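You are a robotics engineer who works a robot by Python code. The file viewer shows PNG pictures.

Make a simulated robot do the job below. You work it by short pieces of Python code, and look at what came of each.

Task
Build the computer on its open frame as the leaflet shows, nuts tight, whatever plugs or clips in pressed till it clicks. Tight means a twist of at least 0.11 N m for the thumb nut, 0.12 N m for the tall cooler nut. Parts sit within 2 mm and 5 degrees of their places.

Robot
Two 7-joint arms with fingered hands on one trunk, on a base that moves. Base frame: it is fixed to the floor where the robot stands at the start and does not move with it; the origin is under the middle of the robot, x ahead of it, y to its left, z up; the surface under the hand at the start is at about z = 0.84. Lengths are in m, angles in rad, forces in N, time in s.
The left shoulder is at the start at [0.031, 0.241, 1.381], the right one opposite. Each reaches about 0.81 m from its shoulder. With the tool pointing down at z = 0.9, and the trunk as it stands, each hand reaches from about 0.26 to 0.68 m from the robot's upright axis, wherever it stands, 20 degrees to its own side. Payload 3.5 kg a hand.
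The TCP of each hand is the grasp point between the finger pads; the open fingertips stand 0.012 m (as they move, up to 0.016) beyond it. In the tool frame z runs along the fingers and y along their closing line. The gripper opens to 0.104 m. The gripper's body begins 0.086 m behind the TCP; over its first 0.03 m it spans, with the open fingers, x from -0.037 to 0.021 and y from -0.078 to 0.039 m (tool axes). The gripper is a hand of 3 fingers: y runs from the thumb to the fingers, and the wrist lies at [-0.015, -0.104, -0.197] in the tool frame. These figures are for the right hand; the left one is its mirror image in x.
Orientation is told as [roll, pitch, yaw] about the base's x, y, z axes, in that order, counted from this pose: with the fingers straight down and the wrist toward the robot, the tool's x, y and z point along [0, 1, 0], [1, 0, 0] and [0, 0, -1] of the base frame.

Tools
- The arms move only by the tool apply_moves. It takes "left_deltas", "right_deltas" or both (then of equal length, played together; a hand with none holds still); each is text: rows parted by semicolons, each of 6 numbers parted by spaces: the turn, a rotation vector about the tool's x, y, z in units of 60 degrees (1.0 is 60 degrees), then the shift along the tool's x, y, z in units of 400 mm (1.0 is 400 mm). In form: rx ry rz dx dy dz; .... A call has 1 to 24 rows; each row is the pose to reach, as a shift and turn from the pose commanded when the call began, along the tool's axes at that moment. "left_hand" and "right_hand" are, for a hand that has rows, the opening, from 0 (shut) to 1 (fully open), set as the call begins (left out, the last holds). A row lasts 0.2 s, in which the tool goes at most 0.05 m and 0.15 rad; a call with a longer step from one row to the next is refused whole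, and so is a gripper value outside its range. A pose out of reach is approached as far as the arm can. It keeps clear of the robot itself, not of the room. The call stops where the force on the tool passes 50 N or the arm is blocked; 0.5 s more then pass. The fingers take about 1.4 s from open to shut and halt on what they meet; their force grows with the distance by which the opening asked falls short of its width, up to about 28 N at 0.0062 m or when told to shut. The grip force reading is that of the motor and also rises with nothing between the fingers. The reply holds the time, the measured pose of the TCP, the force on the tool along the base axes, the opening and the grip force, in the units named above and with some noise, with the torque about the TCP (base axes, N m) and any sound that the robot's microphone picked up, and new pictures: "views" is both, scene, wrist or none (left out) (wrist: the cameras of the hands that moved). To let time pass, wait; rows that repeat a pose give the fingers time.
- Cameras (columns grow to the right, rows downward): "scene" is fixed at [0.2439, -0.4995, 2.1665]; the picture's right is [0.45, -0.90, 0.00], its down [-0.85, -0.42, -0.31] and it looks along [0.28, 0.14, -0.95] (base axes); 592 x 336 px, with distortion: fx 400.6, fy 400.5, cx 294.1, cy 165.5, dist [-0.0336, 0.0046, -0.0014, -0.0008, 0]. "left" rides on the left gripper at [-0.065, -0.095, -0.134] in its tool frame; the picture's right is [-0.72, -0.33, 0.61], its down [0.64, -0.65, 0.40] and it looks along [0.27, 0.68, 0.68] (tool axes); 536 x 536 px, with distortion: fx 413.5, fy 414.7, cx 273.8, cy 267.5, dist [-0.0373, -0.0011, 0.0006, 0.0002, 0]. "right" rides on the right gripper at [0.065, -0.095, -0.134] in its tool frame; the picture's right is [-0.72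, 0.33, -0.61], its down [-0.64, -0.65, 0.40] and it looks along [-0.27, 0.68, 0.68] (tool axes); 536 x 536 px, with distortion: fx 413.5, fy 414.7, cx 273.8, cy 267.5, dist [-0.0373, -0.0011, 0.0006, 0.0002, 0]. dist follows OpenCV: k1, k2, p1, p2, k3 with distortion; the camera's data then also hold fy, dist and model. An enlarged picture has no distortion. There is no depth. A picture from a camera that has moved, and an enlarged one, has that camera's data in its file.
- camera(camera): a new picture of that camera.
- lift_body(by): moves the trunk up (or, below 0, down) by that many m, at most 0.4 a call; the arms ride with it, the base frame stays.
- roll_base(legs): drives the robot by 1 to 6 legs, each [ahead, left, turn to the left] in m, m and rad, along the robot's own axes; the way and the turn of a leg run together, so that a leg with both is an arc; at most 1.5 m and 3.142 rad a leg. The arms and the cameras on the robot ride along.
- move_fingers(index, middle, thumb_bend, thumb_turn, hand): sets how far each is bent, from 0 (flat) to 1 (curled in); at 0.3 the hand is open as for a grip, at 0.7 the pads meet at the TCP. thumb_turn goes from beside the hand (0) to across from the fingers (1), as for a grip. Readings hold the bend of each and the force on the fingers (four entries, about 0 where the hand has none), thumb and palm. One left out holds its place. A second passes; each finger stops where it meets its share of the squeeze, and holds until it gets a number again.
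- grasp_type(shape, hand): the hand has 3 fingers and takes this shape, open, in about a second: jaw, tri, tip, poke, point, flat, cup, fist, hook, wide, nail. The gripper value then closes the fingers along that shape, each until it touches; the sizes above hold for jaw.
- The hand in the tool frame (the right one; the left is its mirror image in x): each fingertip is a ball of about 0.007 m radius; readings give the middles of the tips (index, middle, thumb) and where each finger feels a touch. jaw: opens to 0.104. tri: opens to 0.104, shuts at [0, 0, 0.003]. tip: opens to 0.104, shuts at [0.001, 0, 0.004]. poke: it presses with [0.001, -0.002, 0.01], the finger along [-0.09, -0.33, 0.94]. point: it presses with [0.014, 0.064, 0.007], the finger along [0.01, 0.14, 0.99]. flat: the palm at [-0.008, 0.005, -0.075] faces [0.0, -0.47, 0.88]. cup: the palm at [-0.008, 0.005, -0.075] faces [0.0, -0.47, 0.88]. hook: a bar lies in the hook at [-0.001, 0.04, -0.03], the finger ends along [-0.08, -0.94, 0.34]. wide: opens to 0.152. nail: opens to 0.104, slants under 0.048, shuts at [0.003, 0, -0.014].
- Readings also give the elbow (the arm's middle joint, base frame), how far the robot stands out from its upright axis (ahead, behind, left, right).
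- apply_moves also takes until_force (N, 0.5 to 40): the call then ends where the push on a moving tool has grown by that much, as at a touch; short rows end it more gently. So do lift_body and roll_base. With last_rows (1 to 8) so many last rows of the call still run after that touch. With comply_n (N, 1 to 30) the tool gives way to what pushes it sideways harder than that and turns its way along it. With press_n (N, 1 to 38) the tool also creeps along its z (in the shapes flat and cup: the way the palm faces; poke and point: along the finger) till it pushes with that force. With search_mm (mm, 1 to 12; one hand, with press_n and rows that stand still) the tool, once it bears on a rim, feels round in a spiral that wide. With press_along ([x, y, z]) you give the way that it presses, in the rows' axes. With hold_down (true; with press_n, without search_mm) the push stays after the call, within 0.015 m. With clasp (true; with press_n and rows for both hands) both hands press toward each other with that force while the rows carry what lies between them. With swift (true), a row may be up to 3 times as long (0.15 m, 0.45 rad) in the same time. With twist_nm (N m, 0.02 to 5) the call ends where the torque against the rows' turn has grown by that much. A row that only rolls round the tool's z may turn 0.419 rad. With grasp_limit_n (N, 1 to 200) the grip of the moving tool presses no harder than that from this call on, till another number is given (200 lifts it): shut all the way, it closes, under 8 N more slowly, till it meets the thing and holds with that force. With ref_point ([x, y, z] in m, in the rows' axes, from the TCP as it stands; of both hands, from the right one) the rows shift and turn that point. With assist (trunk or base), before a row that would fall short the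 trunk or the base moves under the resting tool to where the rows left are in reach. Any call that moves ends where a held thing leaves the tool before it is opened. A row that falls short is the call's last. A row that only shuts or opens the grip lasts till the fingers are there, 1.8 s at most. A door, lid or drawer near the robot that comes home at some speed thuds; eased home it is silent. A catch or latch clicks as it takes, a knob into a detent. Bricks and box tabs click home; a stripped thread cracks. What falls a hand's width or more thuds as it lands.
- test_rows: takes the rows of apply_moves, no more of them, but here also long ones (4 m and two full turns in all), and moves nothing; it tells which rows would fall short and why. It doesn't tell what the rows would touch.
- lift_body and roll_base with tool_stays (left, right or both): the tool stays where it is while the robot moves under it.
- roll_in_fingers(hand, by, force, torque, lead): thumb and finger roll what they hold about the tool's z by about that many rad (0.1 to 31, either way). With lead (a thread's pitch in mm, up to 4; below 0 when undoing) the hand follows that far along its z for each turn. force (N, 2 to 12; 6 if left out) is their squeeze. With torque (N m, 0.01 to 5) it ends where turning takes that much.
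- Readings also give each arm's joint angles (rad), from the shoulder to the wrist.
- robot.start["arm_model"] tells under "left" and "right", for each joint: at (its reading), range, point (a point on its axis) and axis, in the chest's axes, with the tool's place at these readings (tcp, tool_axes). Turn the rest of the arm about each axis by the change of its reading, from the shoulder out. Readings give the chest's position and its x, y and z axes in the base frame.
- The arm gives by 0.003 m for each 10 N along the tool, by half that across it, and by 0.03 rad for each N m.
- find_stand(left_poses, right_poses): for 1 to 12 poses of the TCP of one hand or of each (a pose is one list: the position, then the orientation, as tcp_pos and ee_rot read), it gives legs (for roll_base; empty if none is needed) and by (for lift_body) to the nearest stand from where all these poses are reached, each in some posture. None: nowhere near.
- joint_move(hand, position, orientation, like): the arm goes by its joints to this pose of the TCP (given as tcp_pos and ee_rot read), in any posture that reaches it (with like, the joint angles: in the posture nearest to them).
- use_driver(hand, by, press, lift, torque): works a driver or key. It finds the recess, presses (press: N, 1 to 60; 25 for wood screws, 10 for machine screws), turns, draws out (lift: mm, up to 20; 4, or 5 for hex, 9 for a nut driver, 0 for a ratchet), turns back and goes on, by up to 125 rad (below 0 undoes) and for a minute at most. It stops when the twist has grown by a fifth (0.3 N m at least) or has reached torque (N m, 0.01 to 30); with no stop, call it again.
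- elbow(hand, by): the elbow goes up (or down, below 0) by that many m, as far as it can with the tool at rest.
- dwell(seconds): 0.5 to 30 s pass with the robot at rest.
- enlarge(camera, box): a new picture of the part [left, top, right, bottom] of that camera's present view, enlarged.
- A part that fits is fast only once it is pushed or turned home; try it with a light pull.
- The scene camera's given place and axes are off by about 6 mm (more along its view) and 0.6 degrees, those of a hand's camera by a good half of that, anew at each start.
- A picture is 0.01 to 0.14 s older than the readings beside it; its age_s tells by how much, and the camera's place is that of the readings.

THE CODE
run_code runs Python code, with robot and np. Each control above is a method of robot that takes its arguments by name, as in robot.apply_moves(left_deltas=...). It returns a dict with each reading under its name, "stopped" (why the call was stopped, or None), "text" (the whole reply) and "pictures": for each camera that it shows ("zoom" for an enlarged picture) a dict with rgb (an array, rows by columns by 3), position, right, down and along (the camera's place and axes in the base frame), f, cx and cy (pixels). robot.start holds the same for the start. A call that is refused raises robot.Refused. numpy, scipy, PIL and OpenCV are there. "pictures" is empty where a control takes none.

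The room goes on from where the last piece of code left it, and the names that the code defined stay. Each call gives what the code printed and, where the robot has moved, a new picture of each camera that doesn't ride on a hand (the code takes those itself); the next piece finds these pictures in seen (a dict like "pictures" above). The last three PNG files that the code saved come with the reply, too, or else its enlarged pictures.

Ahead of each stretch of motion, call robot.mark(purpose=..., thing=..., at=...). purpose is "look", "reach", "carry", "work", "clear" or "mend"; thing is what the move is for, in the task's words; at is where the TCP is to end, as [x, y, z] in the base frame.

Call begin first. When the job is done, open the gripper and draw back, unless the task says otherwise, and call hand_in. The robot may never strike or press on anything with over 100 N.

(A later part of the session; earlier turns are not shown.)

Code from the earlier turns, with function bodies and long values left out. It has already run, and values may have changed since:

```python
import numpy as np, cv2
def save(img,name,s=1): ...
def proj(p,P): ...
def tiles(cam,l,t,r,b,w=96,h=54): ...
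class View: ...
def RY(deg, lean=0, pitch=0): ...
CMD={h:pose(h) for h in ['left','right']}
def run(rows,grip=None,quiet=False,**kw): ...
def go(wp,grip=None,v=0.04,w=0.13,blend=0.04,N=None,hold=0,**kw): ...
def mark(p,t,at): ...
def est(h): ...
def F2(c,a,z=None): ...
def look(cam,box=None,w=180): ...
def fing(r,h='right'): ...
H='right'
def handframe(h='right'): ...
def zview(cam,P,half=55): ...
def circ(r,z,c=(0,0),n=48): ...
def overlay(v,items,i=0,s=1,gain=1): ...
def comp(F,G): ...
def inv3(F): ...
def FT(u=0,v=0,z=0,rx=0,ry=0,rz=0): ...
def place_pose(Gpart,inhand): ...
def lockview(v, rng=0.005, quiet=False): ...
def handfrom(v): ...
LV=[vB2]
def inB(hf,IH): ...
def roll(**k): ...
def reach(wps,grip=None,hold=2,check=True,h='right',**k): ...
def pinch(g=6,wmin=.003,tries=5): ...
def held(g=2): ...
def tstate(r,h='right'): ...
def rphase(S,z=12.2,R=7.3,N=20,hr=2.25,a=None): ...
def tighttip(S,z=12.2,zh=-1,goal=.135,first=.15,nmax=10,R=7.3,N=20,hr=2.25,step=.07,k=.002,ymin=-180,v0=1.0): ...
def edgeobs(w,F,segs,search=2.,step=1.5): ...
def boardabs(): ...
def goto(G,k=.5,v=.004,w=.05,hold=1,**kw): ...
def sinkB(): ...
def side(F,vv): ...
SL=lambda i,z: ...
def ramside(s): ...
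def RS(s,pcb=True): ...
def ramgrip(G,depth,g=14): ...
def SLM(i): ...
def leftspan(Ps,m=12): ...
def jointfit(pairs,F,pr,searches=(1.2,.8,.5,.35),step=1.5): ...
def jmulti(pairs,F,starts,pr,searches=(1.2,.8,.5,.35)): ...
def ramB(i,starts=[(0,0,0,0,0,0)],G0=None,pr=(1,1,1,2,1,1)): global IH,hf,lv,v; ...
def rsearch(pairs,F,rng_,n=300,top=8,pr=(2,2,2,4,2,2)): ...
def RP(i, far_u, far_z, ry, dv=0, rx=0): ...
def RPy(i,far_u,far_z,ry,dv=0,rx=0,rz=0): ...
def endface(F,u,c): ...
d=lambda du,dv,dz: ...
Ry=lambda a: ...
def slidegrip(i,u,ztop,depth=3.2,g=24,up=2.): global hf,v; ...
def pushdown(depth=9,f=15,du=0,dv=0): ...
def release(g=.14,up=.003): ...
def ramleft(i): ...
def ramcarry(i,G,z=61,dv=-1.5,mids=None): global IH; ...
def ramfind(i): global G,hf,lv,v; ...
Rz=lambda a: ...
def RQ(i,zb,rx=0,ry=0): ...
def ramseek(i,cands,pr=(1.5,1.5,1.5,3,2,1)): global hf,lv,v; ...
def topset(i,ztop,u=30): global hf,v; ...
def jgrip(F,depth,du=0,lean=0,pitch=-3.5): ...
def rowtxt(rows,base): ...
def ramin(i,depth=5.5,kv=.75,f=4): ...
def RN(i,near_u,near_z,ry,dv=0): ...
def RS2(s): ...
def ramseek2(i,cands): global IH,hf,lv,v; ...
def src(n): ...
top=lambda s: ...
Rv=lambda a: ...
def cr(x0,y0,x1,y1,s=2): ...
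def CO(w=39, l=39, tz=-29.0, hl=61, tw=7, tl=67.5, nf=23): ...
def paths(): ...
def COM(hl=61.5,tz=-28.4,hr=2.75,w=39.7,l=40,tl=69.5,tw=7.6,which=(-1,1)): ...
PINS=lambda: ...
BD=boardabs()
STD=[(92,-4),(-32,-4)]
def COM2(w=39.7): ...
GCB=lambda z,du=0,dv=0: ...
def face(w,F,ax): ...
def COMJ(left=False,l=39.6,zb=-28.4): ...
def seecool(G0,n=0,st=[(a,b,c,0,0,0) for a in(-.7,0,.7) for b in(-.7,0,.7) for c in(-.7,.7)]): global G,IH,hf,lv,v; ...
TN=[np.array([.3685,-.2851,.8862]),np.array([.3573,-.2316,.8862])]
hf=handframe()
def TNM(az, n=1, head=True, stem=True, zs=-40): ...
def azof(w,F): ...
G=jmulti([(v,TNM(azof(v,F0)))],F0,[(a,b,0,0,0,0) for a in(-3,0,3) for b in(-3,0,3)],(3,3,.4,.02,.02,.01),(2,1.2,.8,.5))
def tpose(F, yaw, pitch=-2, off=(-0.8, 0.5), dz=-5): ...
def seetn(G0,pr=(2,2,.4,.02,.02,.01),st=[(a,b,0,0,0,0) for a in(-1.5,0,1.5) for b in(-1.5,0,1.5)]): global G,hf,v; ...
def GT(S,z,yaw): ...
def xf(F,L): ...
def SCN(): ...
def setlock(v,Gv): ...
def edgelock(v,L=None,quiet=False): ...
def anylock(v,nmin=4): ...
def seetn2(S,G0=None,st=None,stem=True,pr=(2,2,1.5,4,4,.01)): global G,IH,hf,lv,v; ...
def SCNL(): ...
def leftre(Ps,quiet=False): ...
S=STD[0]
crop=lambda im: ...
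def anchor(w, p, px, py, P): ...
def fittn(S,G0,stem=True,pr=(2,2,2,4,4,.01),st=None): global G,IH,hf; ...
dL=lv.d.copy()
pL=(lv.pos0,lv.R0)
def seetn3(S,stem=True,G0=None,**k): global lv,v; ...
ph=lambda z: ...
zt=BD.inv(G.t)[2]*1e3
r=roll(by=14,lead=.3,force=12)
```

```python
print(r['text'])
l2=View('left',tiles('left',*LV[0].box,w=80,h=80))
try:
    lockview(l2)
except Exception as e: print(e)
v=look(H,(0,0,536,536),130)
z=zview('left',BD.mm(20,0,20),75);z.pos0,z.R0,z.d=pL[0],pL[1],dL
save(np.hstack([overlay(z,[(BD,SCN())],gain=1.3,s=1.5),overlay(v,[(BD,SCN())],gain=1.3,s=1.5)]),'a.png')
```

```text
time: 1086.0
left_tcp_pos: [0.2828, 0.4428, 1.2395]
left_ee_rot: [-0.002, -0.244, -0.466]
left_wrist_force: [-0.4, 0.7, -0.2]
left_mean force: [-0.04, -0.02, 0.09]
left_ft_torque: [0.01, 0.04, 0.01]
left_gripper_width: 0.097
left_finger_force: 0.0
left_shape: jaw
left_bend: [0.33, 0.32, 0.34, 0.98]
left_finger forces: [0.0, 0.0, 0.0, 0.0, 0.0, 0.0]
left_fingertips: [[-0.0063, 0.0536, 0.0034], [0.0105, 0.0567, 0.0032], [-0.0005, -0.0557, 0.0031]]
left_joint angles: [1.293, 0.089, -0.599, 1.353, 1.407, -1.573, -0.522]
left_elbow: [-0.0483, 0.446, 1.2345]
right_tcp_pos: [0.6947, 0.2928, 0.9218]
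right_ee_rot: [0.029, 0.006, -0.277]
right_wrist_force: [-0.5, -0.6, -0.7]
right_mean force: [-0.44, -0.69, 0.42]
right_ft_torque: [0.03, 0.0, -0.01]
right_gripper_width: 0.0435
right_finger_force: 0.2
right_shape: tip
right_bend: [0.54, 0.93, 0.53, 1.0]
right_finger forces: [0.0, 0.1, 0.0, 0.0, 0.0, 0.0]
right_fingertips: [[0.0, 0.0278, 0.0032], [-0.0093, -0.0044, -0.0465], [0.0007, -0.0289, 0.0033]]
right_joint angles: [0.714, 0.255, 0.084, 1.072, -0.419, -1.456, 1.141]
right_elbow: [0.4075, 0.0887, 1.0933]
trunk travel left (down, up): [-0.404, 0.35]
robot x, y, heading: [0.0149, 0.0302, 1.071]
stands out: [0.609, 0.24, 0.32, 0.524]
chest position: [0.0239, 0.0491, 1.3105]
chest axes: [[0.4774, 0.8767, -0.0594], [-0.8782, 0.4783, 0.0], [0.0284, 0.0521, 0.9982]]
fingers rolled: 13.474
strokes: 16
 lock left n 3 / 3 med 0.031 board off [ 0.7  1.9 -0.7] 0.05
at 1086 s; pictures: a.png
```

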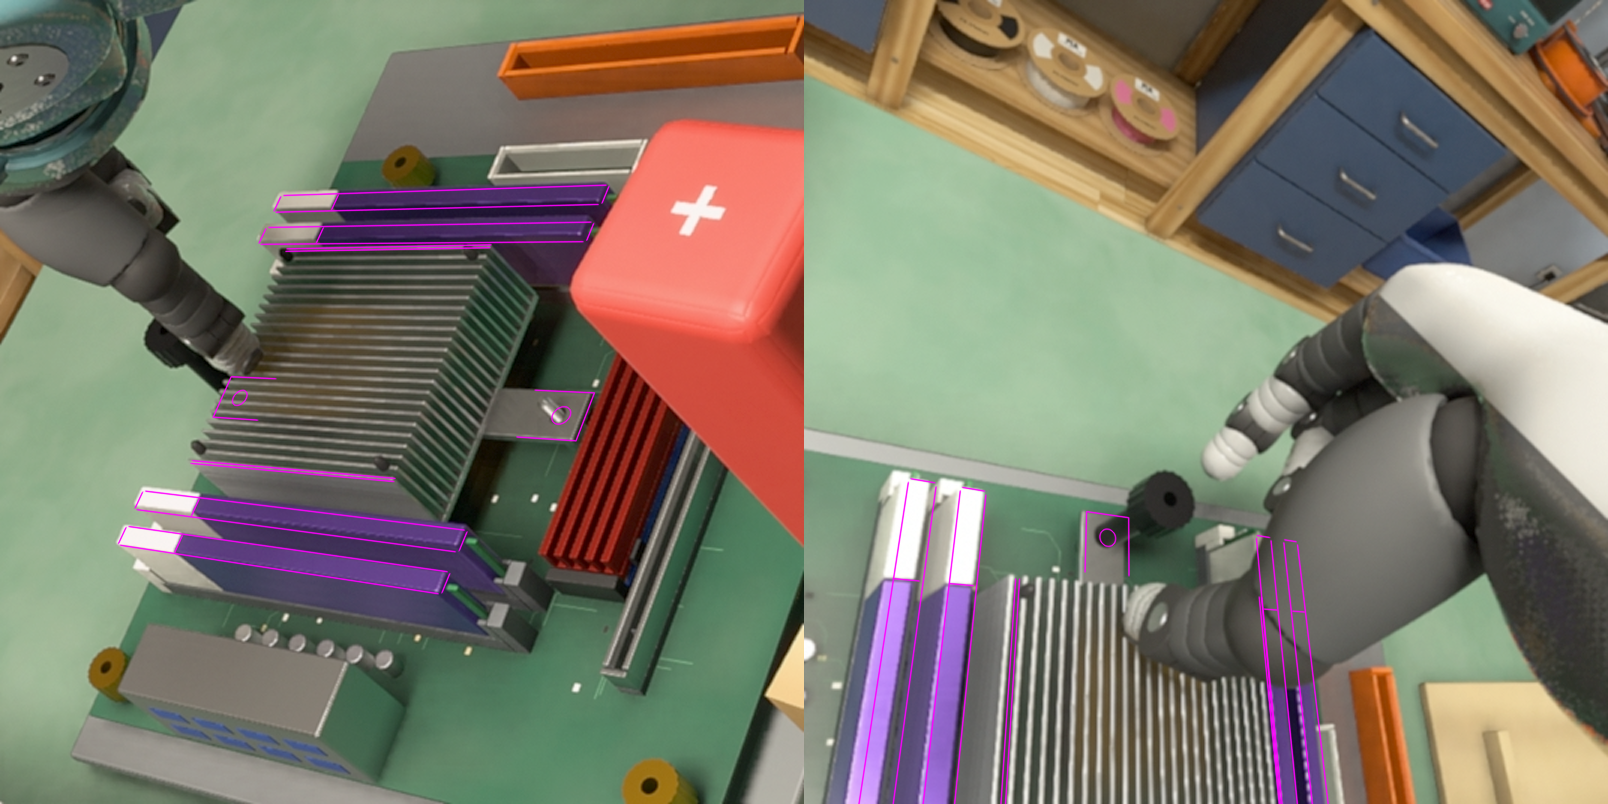

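```python
def tnz(S,z0,show_=True):
    w=leftspan([BD.mm(S[0]+a,S[1]+b,c) for a in(-12,12) for b in(-12,12) for c in(60,15)]);w.pos0,w.R0,w.d=pL[0],pL[1],dL
    o=[]
    for z in np.arange(z0-2,z0+2.01,.1):
        F=GT(S,z,0);O=edgeobs(w,F,TNM(azof(w,F),stem=False),.5,.7);o.append((sum(x[5]*np.exp(-(((proj(x[1],F.mm(*x[0]))-x[2])@x[3]/x[4])/.12)**2) for x in O),z))
    o.sort(reverse=True);print('  left: top z',[(round(a),round(z,1)) for a,z in o[:4]]);return o[0][1],w
zt,w=tnz(S,55)
F=GT(S,zt,0);b=zview('left',F.mm(0,0,-10),14);b.pos0,b.R0,b.d=w.pos0,w.R0,w.d
a=zview(H,BD.mm(*S,16),30)
save(np.hstack([overlay(b,[(F,TNM(azof(b,F)))],gain=1.6),overlay(a,[],gain=2)]),'a.png')
```

```text
left: top z [(49, np.float64(55.7)), (48, np.float64(55.6)), (45, np.float64(55.8)), (43, np.float64(55.5))]
at 1086 s; pictures: a.png
```

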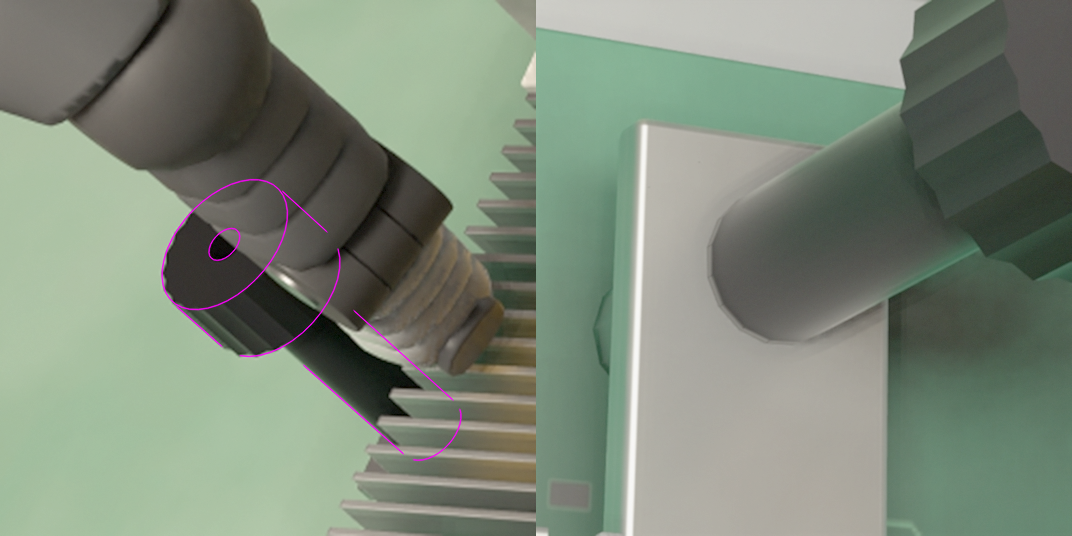

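```python
mark('mend','tall cooler nut',BD.mm(*S,54))
ZT=55.65
p,R=CMD[H];Pn=np.array([.7008,.3024,.9166+.0009]);Rn=RY(86,0,-2.2)
wps=[(p*.4+Pn*.6+[0,0,.003],RY(0,0,-1)),(Pn+[0,0,.005],RY(45,0,-2)),(Pn+[0,0,.003],RY(76,0,-2.2)),(Pn,Rn)]
r=reach(wps,grip=.27,v=.01,w=.13,blend=.004,hold=1);tstate(r)
seetn3(S,G0=GT(S,ZT,G.a),st=[(0,0,z,0,0,0) for z in(-1,0,1)])
ph=lambda z=ZT:rphase(S,z,8.9,20,2.15);print(ph())
```

```text
right rows 16 err 0.0000 margin 0.34 clear 0.071 red row 0 elbow [0.4825 0.0262 1.137 ] q [ 0.75  0.61 -0.03  0.79  1.03 -1.12 -0.95]
t 1089.7 stopped None {}
  right [0.7019 0.3036 0.9162] [-0.2 -1.9 86.3] F [0.2, 0.6, -0.8] T [0.02, -0.03, -0.03] w 0.0266 g 0.1 el [0.4844, 0.0314, 1.1418]
  err right [ 0.8  0.4 -0.1 -6.1 -1.8  4.7]
  t 1089.7 None yaw 86.3 T [0.02, -0.03, -0.03] F [0.2, 0.6, -0.8] w 0.0266 [0.0, 0.0, 0.0, 0.1, 0.0, 0.0] [] {}
 edgelock [472, 467, 387, 386, 383] F3 t=[-0.13 -0.29  1.3 ] rpy=[ 0.05 -0.02 -0.01]
  scores [174, 174, 173]
top [ 0.22 -0.29 55.6 ] foot [ 0.28 -0.37 15.6 ]  IH F3 t=[-0.68  1.6   1.64] rpy=[-0.11  1.85 -2.22]
(-8.18, 0.17, 8.71, 307)
at 1090 s; pictures: scene, a.png
```

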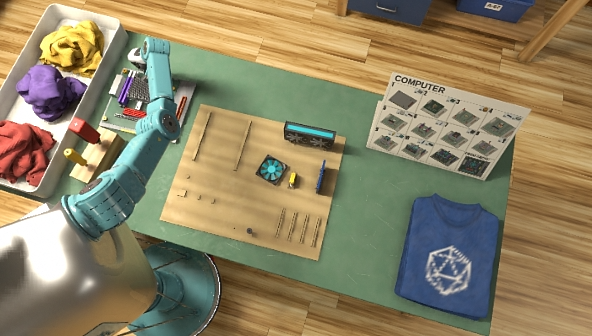

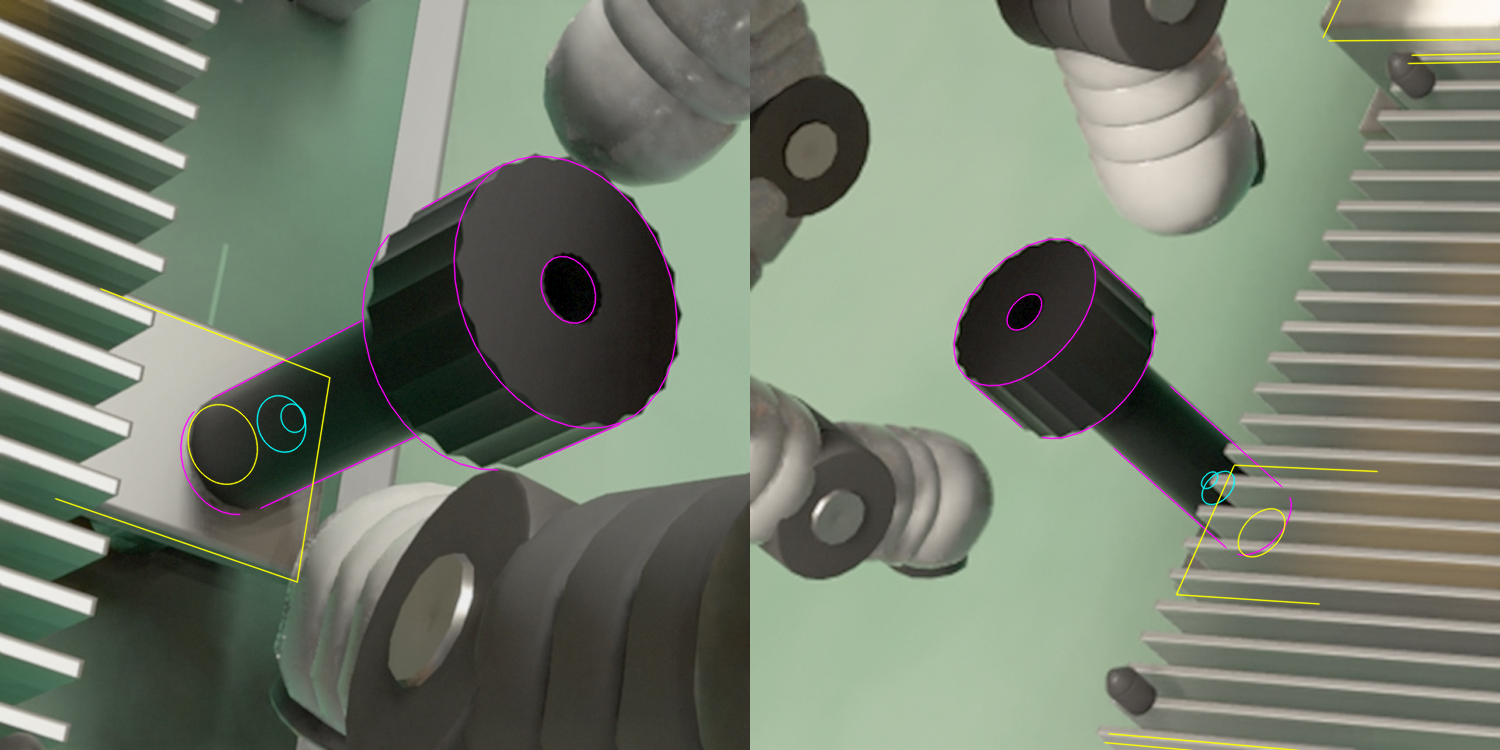

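```python
mark('work','tall cooler nut',BD.mm(*S,54))
p,R=CMD[H]
r=run({H:[(p+hf.R@np.array([0,.6,0])/1e3,R)]},grip={H:0},grasp_limit_n=18,quiet=True);tstate(r)
if not held(12): r,ok=pinch(18)
print(ph())
hist=tighttip(S,z=ZT,zh=1.6,goal=.15,first=.15,nmax=4,R=8.9,N=20,hr=2.15,ymin=44)
```

```text
t 1091.2 None yaw 86.1 T [-0.01, -0.01, -0.1] F [0.4, 0.3, -0.4] w 0.0112 [17.5, 0.0, 0.1, 0.0, 16.6, 0.1] [[1.2, 9.1, 5.4], None, [0.3, -7.5, 3.3]] {}
(-7.61, 0.17, 8.58, 172)
   start -0.1 1.0
  t 1092.2 None yaw 77.1 T [0.04, 0.02, -0.03] F [-0.5, 1.4, 0.3] w 0.0111 [17.6, 0.0, 0.0, 0.0, 16.6, 0.1] [[0.7, 9.1, 4.4], None, [-1.1, -7.4, 3.1]] {}
     on nut -0.030 Ftool [ 0.8  1.3 -0.3] at -0.2 0.2 turned -0.0 total -0.0 (-7.6, 0.16, 8.59, 187)
  t 1092.7 None yaw 73.7 T [0.0, 0.03, 0.02] F [-0.2, -1.1, -0.2] w 0.0111 [17.2, 0.0, 0.1, 0.1, 16.7, 0.1] [[1.0, 8.7, 3.5], None, [-1.9, -7.9, 3.1]] {}
     on nut 0.020 Ftool [-0.1 -1.1  0.2] at -0.5 -0.0 turned -0.0 total -0.1 (-7.57, 0.17, 8.58, 186)
  t 1093.3 None yaw 69.4 T [0.01, 0.06, 0.05] F [-1.7, 2.7, 0.0] w 0.0111 [17.9, 0.0, 0.0, 0.0, 16.5, 0.0] [[1.0, 9.1, 3.7], None, [-1.2, -8.3, 3.3]] {}
     on nut 0.052 Ftool [2.5 1.9 0.1] at -0.4 0.4 turned 0.4 total 0.3 (-7.93, 0.16, 8.53, 184)
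  t 1093.8 None yaw 65.4 T [0.02, -0.01, 0.07] F [-1.2, 3.1, -0.4] w 0.0111 [18.5, 0.0, 0.1, 0.0, 16.1, 0.0] [[0.9, 8.3, 4.3], None, [-2.1, -5.9, 2.6]] {}
     on nut 0.073 Ftool [2.4 2.3 0.5] at -0.5 0.6 turned 0.4 total 0.7 (-8.33, 0.17, 8.71, 187)
  estimate 0.063
at 1094 s; pictures: scene, 8499_zoom.png, 8503_zoom.png, 8505_zoom.png
```

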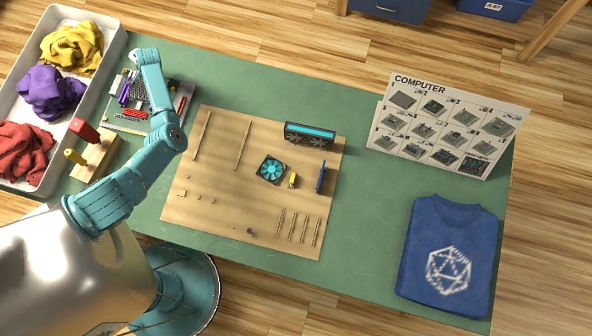

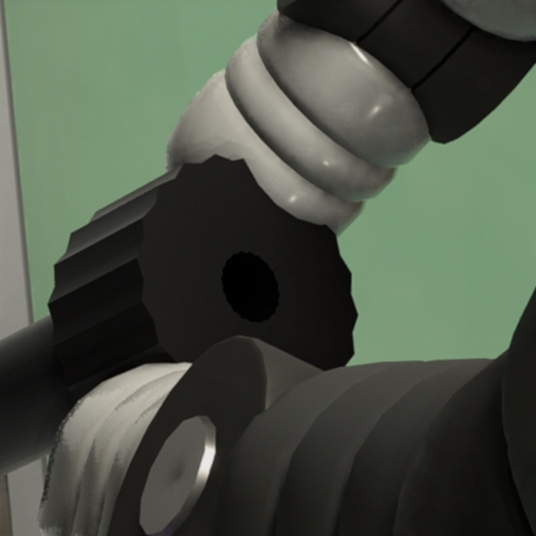

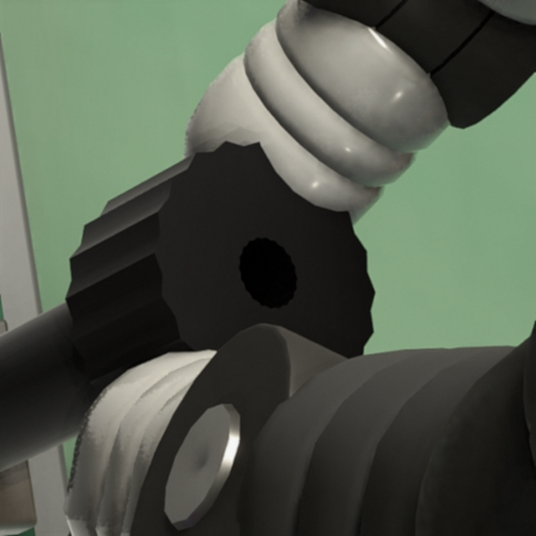

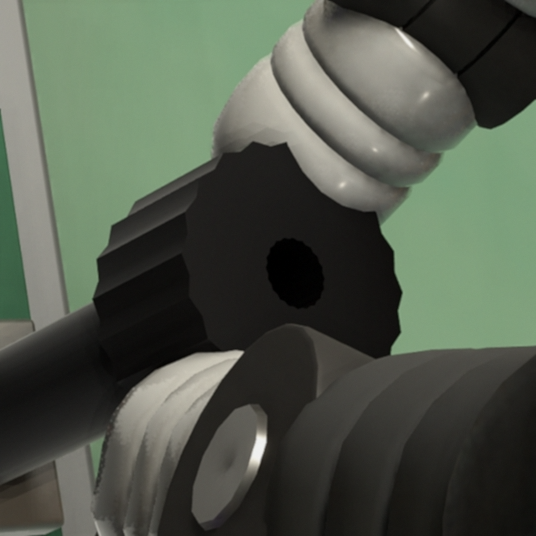

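```python
hist=tighttip(S,z=ZT,zh=1.6,goal=.15,first=.07,nmax=5,R=8.9,N=20,hr=2.15,ymin=44);save(zview(H,BD.mm(*S,50),70).fixed()[0]['rgb'],'a.png')
```

```text
start -0.5 0.6
  t 1094.4 None yaw 61.4 T [-0.01, 0.0, 0.09] F [-0.6, 2.0, 0.0] w 0.0115 [19.3, 0.0, 0.0, 0.1, 17.4, 0.1] [[-0.6, 8.7, 3.3], None, [-1.0, -7.4, 3.1]] {}
     on nut 0.092 Ftool [1.5 1.5 0.1] at -0.8 0.8 turned 0.8 total 0.8 (8.89, 0.17, 8.57, 185)
  t 1094.9 None yaw 57.4 T [0.03, -0.03, 0.14] F [-0.5, 4.2, -0.6] w 0.0114 [20.7, 0.0, 0.0, 0.0, 17.8, 0.1] [[0.3, 9.0, 3.9], None, [-0.8, -6.6, 2.1]] {}
     on nut 0.145 Ftool [2.7 3.2 0.7] at -0.6 1.0 turned 0.8 total 1.6 (8.1, 0.17, 8.62, 184)
  t 1095.5 None yaw 53.0 T [-0.01, -0.05, 0.05] F [4.7, -3.4, 0.4] w 0.0104 [14.4, 0.0, 0.0, 0.0, 14.8, 0.0] [[2.1, 9.0, 4.1], None, [4.3, -6.7, 2.4]] {}
     on nut 0.032 Ftool [-5.8  0.1 -0.4] at -3.1 1.7 turned -2.1 total -0.5 (-7.81, 0.17, 8.59, 212)
  t 1096.0 None yaw 49.4 T [-0.01, -0.03, 0.0] F [4.4, -4.8, 0.4] w 0.0104 [15.4, 0.0, 0.0, 0.0, 15.7, 0.1] [[3.2, 8.6, 4.0], None, [3.9, -6.1, 1.5]] {}
     on nut 0.011 Ftool [-6.5 -0.8 -0.4] at 1.8 0.8 turned 0.5 total 0.0 (-8.32, 0.17, 8.68, 220)
  t 1096.5 None yaw 45.4 T [-0.01, -0.04, 0.03] F [2.3, -4.7, 0.1] w 0.0103 [14.0, 0.0, 0.0, 0.1, 15.7, 0.1] [[2.2, 7.4, 4.0], None, [2.5, -6.5, 2.2]] {}
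     on nut 0.037 Ftool [-4.9 -1.7 -0.1] at 1.6 0.8 turned 0.1 total 0.1 (-8.38, 0.17, 8.66, 225)
  estimate 0.024
at 1096 s; pictures: scene, a.png
```

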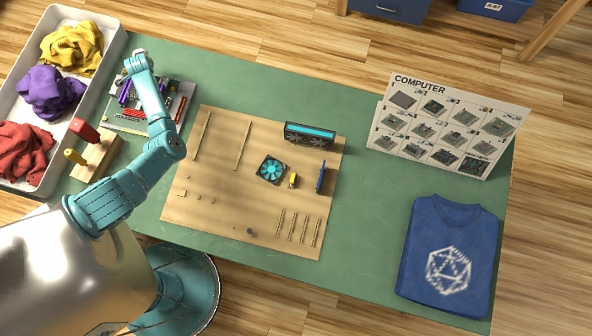

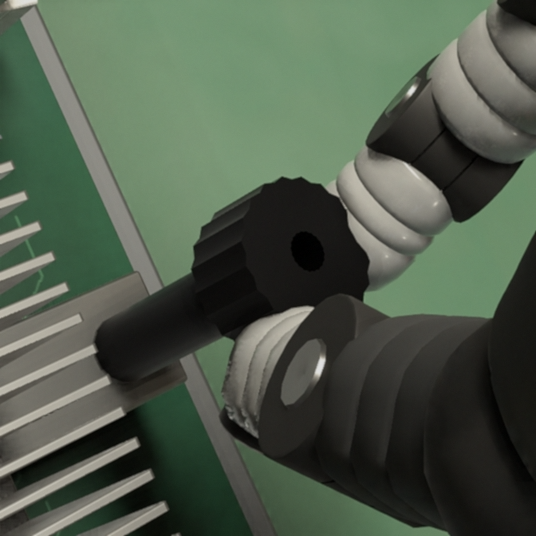

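```python
mark('clear','tall cooler nut',BD.mm(*S,85))
p,R=CMD[H]
r=run({H:[(p,R)]},grip={H:.33},grasp_limit_n=200,quiet=True);tstate(r);print(ph())
zt,w=tnz(S,55.6)
mark('reach','tall cooler nut',TN[0])
wps=[(p+[0,0,.03],R),(p+[-.03,-.08,.05],RY(55)),(np.array([.53,-.02,.965]),RY(70)),(TN[0]+[.03,.05,.04],RY(86)),(TN[0]+[0,0,.024],RY(90))]
r=reach(wps,hold=1,blend=.03);fing(r)
v=look(H,(0,100,400,536),130);hf=handframe();print(hf)
F0=F2(TN[0],90);F0.t[2]=.8857
G=jmulti([(v,TNM(azof(v,F0)))],F0,[(a,b,0,0,0,0) for a in(-3,0,3) for b in(-3,0,3)],(3,3,.4,.02,.02,.01),(2,1.2,.8,.5));print(G,hf.inv(G.t)*1e3)
save(np.hstack([v.fixed()[0]['rgb'],overlay(zview(H,G.mm(0,0,-18),55),[(G,TNM(azof(v,G)))],gain=1.5)]),'a.png')
```

```text
t 1098.3 None yaw 45.3 T [-0.03, 0.0, 0.03] F [-0.4, 0.2, 0.3] w 0.0353 [0.0, 0.0, 0.0, 0.0, 0.1, 0.0] [] {}
(-7.64, 0.17, 8.65, 309)
  left: top z [(23, np.float64(54.0)), (22, np.float64(53.9)), (21, np.float64(53.6)), (21, np.float64(53.8))]
right rows 20 err 0.0000 margin 0.01 clear 0.128 red row 1 elbow [ 0.131  -0.3032  1.1913] q [-1.14 -0.01  1.23  1.73  1.76 -1.5  -1.91]
t 1102.7 stopped None {}
  right [ 0.37   -0.2835  0.9123] [-0.3  0.2 89.8] F [-0.1, -0.5, 0.8] T [0.03, -0.02, 0.03] w 0.0352 g 0.0 el [0.1309, -0.2984, 1.1803]
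  err right [ 1.2  1.1  2.4 -2.3 -3.4 -1.9]
    [0.56, 0.93, 0.56, 1.0] [[0.0003, 0.024, 0.0039], [-0.0079, -0.0041, -0.0474], [0.0002, -0.0244, 0.0027]] [0.1, 0.0, 0.0, 0.1, 0.0, 0.0] None
F3 t=[ 369.67 -284.02  912.55] rpy=[-0.2   0.13 89.89]
  scores [91, 90, 90, 54, 34, 33, 33, 26, 26]
F3 t=[ 369.44 -284.78  885.67] rpy=[-0. -0. 90.] [ -0.7047   0.3245 -26.8808]
at 1103 s; pictures: scene, a.png
```

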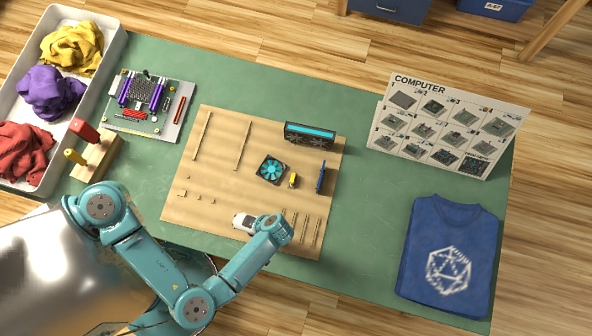

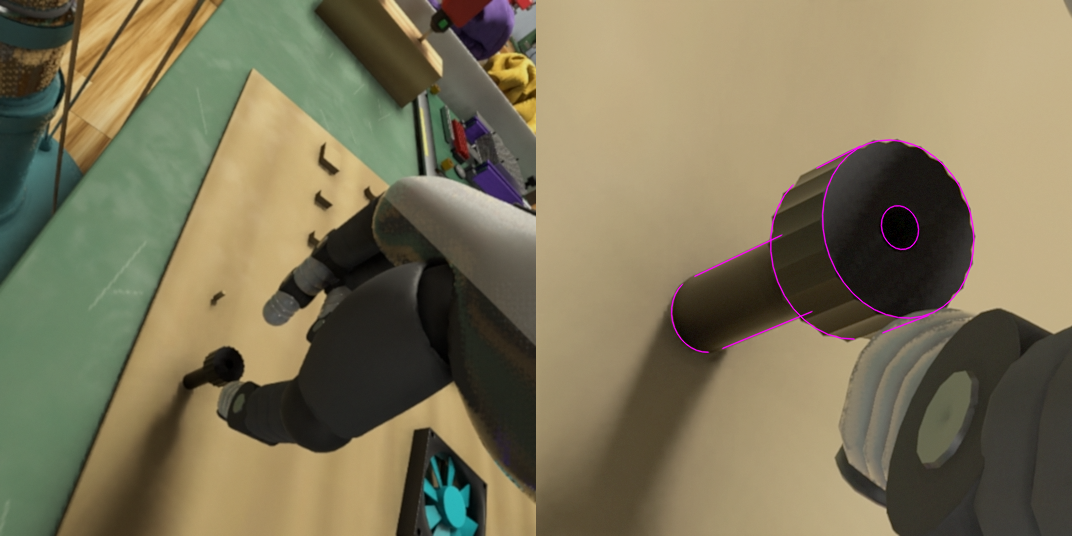

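```python
F0=F2(G.t+[-.001,-.0014,0],90);F0.t[2]=.8877
G=jmulti([(v,TNM(azof(v,F0)))],F0,[(a,b,0,0,0,0) for a in(-1,0,1) for b in(-1,0,1)],(3,3,.02,.02,.02,.01),(1.2,.8,.5));print(G,hf.inv(G.t)*1e3)
GN=G;tg=tpose(GN,90,off=(-1.0,.5),dz=-5.5);lag=est(H)[0]-CMD[H][0];print(lag*1e3)
r=reach([(tg[0]-.5*lag+[0,0,.016],tg[1]),(tg[0]-.5*lag,tg[1])],grip=.27,v=.012,blend=.008,hold=1,until_force=3);fing(r)
seetn(GN,pr=(2,2,.02,.02,.02,.01))
BDp=BD;B2=boardabs();print(comp(inv3(BDp),B2))
```

```text
scores [78, 77, 77, 77, 77, 77, 77, 75, 75]
F3 t=[ 368.69 -285.96  887.7 ] rpy=[-0. -0. 90.] [ -1.8812   1.0634 -24.8523]
[1.1695 1.0825 2.3507]
right rows 4 err 0.0000 margin 0.07 clear 0.104 tab row 3 elbow [ 0.1389 -0.2928  1.165 ] q [-1.04 -0.01  1.25  1.62  1.71 -1.55 -1.97]
t 1104.4 stopped None {}
  right [ 0.3691 -0.2855  0.8871] [ 0.2 -1.8 89.8] F [-0.6, -0.3, 0.3] T [-0.03, -0.02, 0.01] w 0.0272 g 0.0 el [0.1398, -0.287, 1.1589]
  err right [ 0.7 -0.8  2.6 -3.1  2.8 -2.5]
    [0.59, 0.93, 0.6, 1.0] [[0.0005, 0.0211, 0.0046], [-0.0084, -0.0041, -0.0469], [0.001, -0.0214, 0.0025]] [0.0, 0.1, 0.1, 0.1, 0.0, 0.0] None
  scores [78, 78, 78, 78, 77, 77, 62, 51, 26]
F3 t=[ 368.91 -287.38  887.7 ] rpy=[ 0. -0. 90.] ball-height axis in hand [-1.15  0.36 -4.52]
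  left says F3 t=[-2.38  2.63 -0.12] rpy=[0.01 0.   0.49] 3
F3 t=[-2.38  2.63  0.  ] rpy=[0.   0.   0.49]
at 1104 s; pictures: scene, a.png
```

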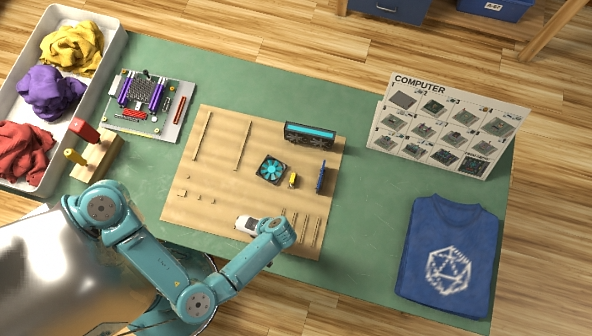

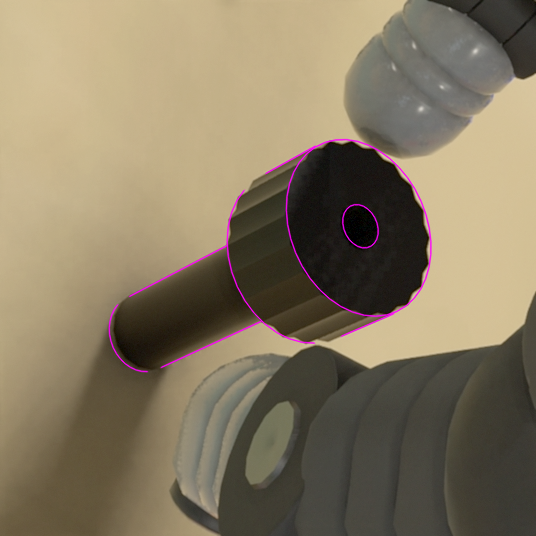

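```python
p,R=CMD[H]
r=run({H:[(p+[0,0,-.0013],R)]*2},grip={H:.23},quiet=True)
r,ok=pinch(10);tstate(r)
if ok:
    S=STD[1];mark('carry','tall cooler nut',BD.mm(*S,58))
    p,R=CMD[H];r=go({H:[(p+[.002,.002,.012],R),(p+[.015,.015,.024],R)]},v=.014,blend=.01,quiet=True);tstate(r)
    IH=FT(-1.2,.2,2.,0,2,0)
    seetn(comp(handframe(),IH),pr=(2,2,1,4,4,.01),st=[(a,0,0,b,c,0) for a in(-1,1) for b in(-3,0,3) for c in(-3,0,3)]);IH=comp(inv3(hf),G);print(IH)
    # board pose from the left camera (anchored view)
    l2=leftspan([BD.mm(u,x,z) for u in(-45,100) for x in(-70,66) for z in(10,45)],4);l2.pos0,l2.R0,l2.d=pL[0],pL[1],dL
    Gb=jmulti([(l2,SCNL())],comp(BD,FT(-3,.7,0,rz=.45)),[(a,b,0,0,0,0) for a in(-1,0,1) for b in(-1,0,1)],(2,2,.02,.02,.02,.5),(1.4,.8,.5));print(comp(inv3(BD),Gb))
    z=zview('left',BD.mm(20,0,20),55);z.pos0,z.R0,z.d=pL[0],pL[1],dL
    save(overlay(z,[(Gb,SCN()),(Gb,[circ(2,22.5,S),circ(1,24,S)])],gain=1.3,s=2),'b.png')
```

```text
t 1106.1 stopped None {}
  right [ 0.3686 -0.2851  0.8867] [ 0.1 -1.7 90. ] F [0.1, 0.6, 0.3] T [0.0, 0.0, 0.01] w 0.0143 g 9.9 el [0.139, -0.2881, 1.1577]
    [0.65, 0.96, 0.65, 1.0] [[0.0001, 0.0132, 0.0038], [-0.0077, -0.0025, -0.0522], [0.0008, -0.0142, 0.0019]] [9.1, 0.0, 0.0, 0.0, 8.9, 0.0] [[0.0011, 0.009, 0.0037], None, [-0.001, -0.0088, 0.0022]]
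  t 1106.1 None yaw 90.0 T [0.0, 0.0, 0.01] F [0.1, 0.6, 0.3] w 0.0143 [9.1, 0.0, 0.0, 0.0, 8.9, 0.0] [[1.1, 9.0, 3.7], None, [-1.0, -8.8, 2.2]] {}
  t 1107.4 None yaw 90.0 T [0.0, 0.01, -0.01] F [-1.3, 0.0, -0.2] w 0.014 [8.9, 0.1, 0.0, 0.1, 8.9, 0.0] [[1.0, 8.9, 4.4], None, [-1.8, -8.0, 2.5]] {}
  scores [77, 76, 75, 75, 75, 75, 75, 74, 74, 74, 70, 68, 64, 58, 55, 45, 41, 40]
F3 t=[ 382.51 -272.69  912.47] rpy=[-0.76 -1.02 89.82] ball-height axis in hand [-1.27  0.96 -2.31]
F3 t=[-1.22  1.04  2.69] rpy=[-0.88  0.66 -0.09]
  scores [319, 315, 307, 307, 284, 274, 270, 260, 254]
F3 t=[-1.26  1.14  0.  ] rpy=[0.01 0.   0.39]
at 1107 s; pictures: scene, a.png, b.png
```

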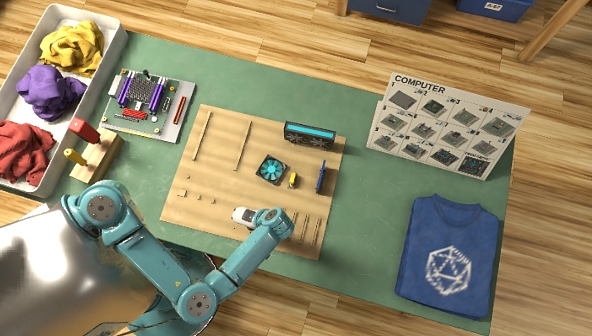

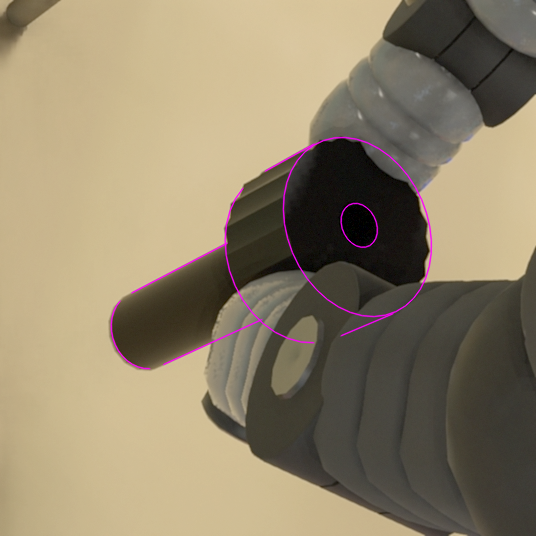

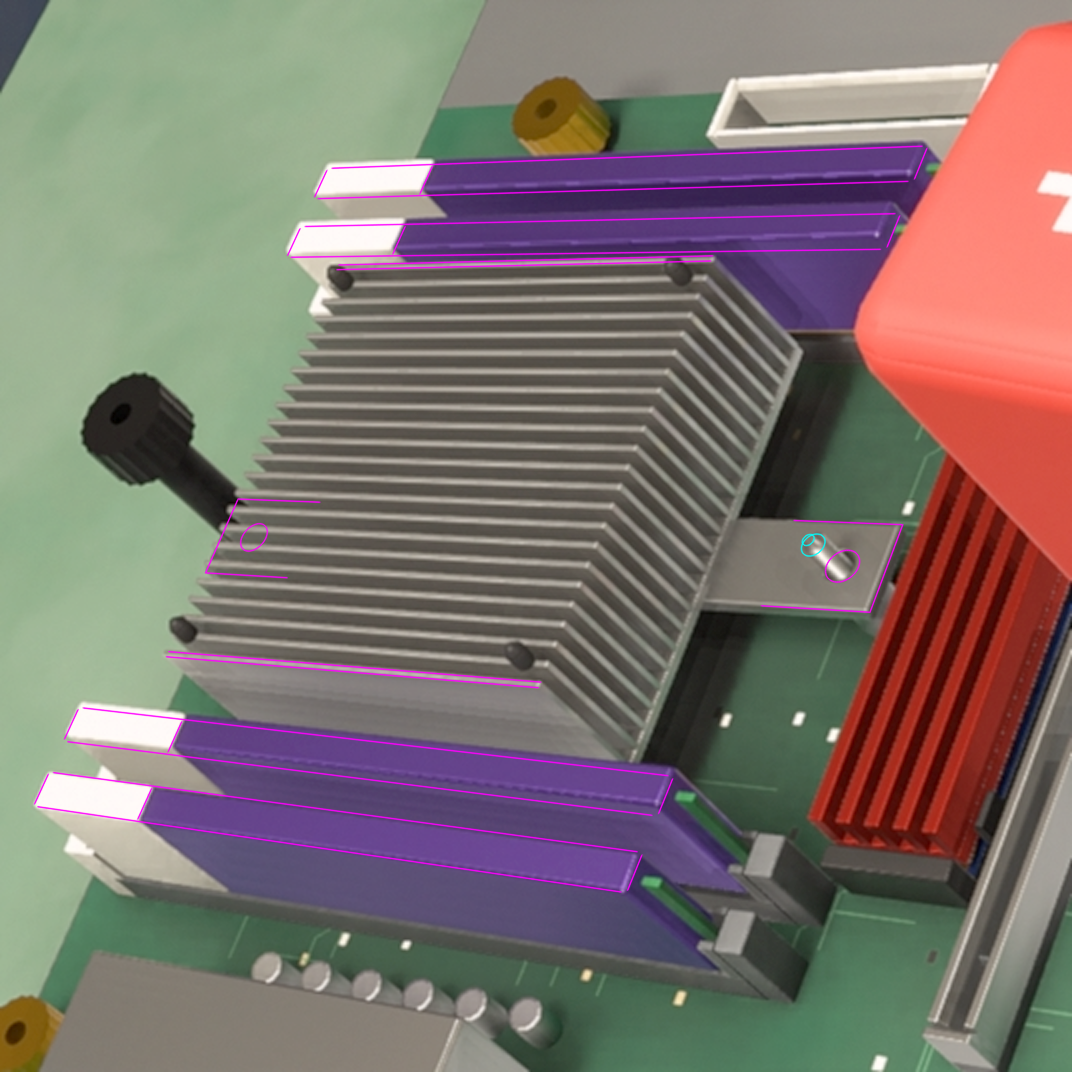

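```python
BD=F2(Gb.t,Gb.a,BD.t[2]);YW=108
IH=FT(-1.3,.6,3.5,-.5,1.2,0)
T3=place_pose(GT(S,69.5,YW),IH);T2=place_pose(GT(S,88,YW),IH);T1=place_pose(GT((-40,-95),100,YW-4),IH)
p,R=CMD[H]
wps=[(p+[.08,.11,.04],RY(93,0,-2)),T1,T2,T3]
r=reach(wps,v=.04,blend=.025,hold=1);tstate(r)
v=anylock(look(H,(0,0,400,536),130));hf=handfrom(v);print(inB(hf,IH))
lv=leftspan([BD.mm(S[0]+a,S[1]+b,c) for a in(-12,12) for b in(-12,12) for c in(78,15)]);lv.pos0,lv.R0,lv.d=pL[0],pL[1],dL.copy()
a=zview(H,BD.mm(*S,24),18);a.d=v.d;b=zview('left',BD.mm(*S,24),6);b.pos0,b.R0,b.d=lv.pos0,lv.R0,lv.d
it=[(BD,[circ(2,22.5,S),circ(1,24,S)])]
save(np.vstack([np.hstack([overlay(a,[],gain=1.5),crop(overlay(b,[],gain=1.5))]),np.hstack([overlay(a,it,gain=1.5),crop(overlay(b,it,gain=1.5))])]),'a.png')
```

```text
right rows 17 err 0.0000 margin 0.14 clear 0.122 red row 16 elbow [ 0.4658 -0.0491  1.1024] q [ 0.4   0.71 -0.09  1.4   1.22 -1.3  -0.89]
t 1111.3 stopped None {}
  right [0.58   0.2769 0.9308] [  0.4  -1.1 107.9] F [0.5, -0.4, -0.3] T [0.05, 0.0, -0.02] w 0.0136 g 9.9 el [0.4627, -0.0452, 1.1]
  err right [ 2.9  0.2  1.  -2.1 -2.1 -1.1]
  t 1111.3 None yaw 107.9 T [0.05, 0.0, -0.02] F [0.5, -0.4, -0.3] w 0.0136 [8.6, 0.0, 0.0, 0.1, 8.8, 0.0] [[1.2, 9.4, 4.5], None, [1.1, -7.9, 3.0]] {}
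 lock right n 1 / 1 med 0.005 board off [ 0.9 -0.5 -0.3] -0.0
 edgelock [267, 265, 262, 259, 255] F3 t=[ 1.07  0.21 -0.46] rpy=[-0.    0.06 -0.1 ]
F3 t=[-30.4   -4.46  70.47] rpy=[-0.12  0.2  94.93]
at 1111 s; pictures: scene, a.png
```

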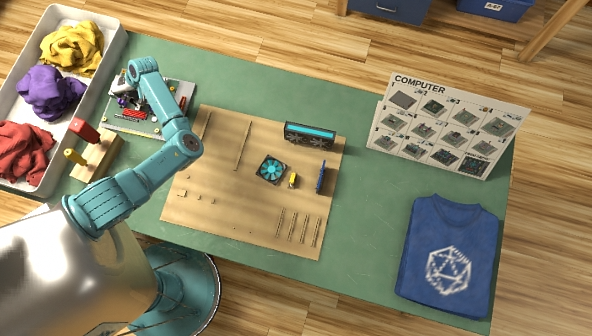

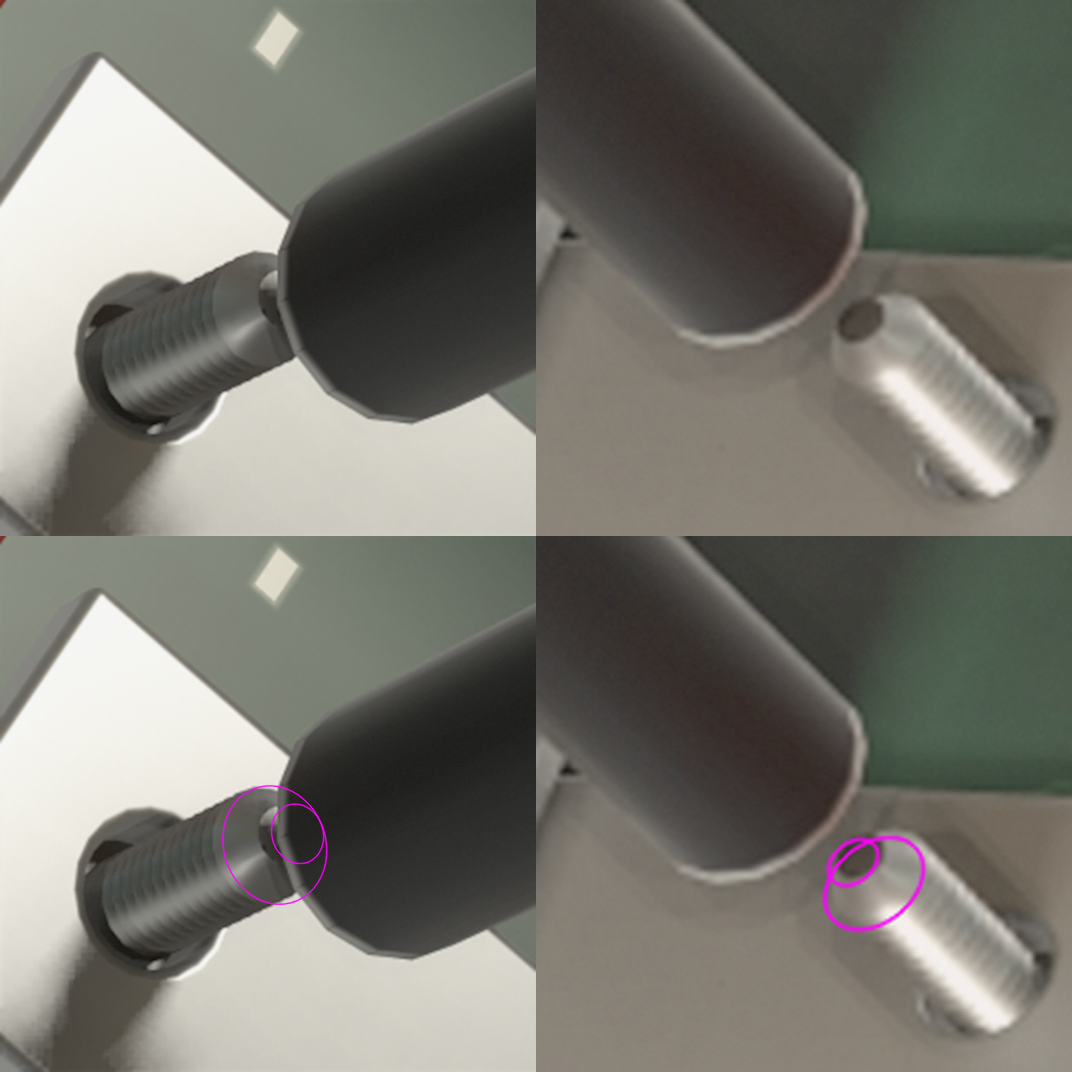

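```python
Pt=BD.mm(*S,24);d0=v.d.copy()
anchor(v,a.fixed()[0],284.5,298,Pt);anchor(lv,b.fixed()[0],288.9,287.8,Pt);ANC=v.d-d0;dL=lv.d.copy()
fittn(S,comp(handfrom(v),IH))
r=goto(GT(S,65.6,G.a),v=.005)
seetn3(S)
```

```text
anchor right [0.3  0.21 0.21]
  anchor left [0.23 0.23 0.06]
  scores [149, 148, 148, 146, 145, 145, 145, 145, 143, 141, 130, 129, 128, 127, 124, 123, 122, 120, 107, 107, 106, 106, 104, 102, 97, 97, 89, 84, 83, 82, 81, 81, 80, 75, 73, 72, 72, 70, 70, 68]
top [ 1.54  0.08 68.94] foot [ 1.32 -0.22 28.94]  IH F3 t=[-0.97  0.91  1.75] rpy=[-0.03  1.4  -0.  ]
  lag [2.9 0.2 1. ]
  t 1112.0 None yaw 107.9 T [-0.04, 0.01, 0.01] F [-0.4, -0.1, 0.3] w 0.0132 [9.0, 0.0, 0.1, 0.1, 9.1, 0.0] [[1.3, 9.5, 4.1], None, [0.6, -8.1, 3.0]] {}
 edgelock [243, 240, 234, 234, 224] F3 t=[-1.21 -0.61  1.33] rpy=[ 0.05 -0.01  0.03]
  scores [135, 131, 129, 126, 126, 125, 125, 125, 116, 115, 114, 111, 110, 110, 109, 108, 107, 106, 106, 106, 105, 105, 105, 105, 103, 103, 103, 103, 102, 101, 101, 93, 88, 87, 85, 84, 81, 80, 80, 71]
top [ 0.95 -0.8  64.44] foot [ 0.66 -1.41 24.44]  IH F3 t=[-1.9   1.38  0.62] rpy=[ 0.07  2.41 -0.  ]
at 1112 s; pictures: scene, a.png
```

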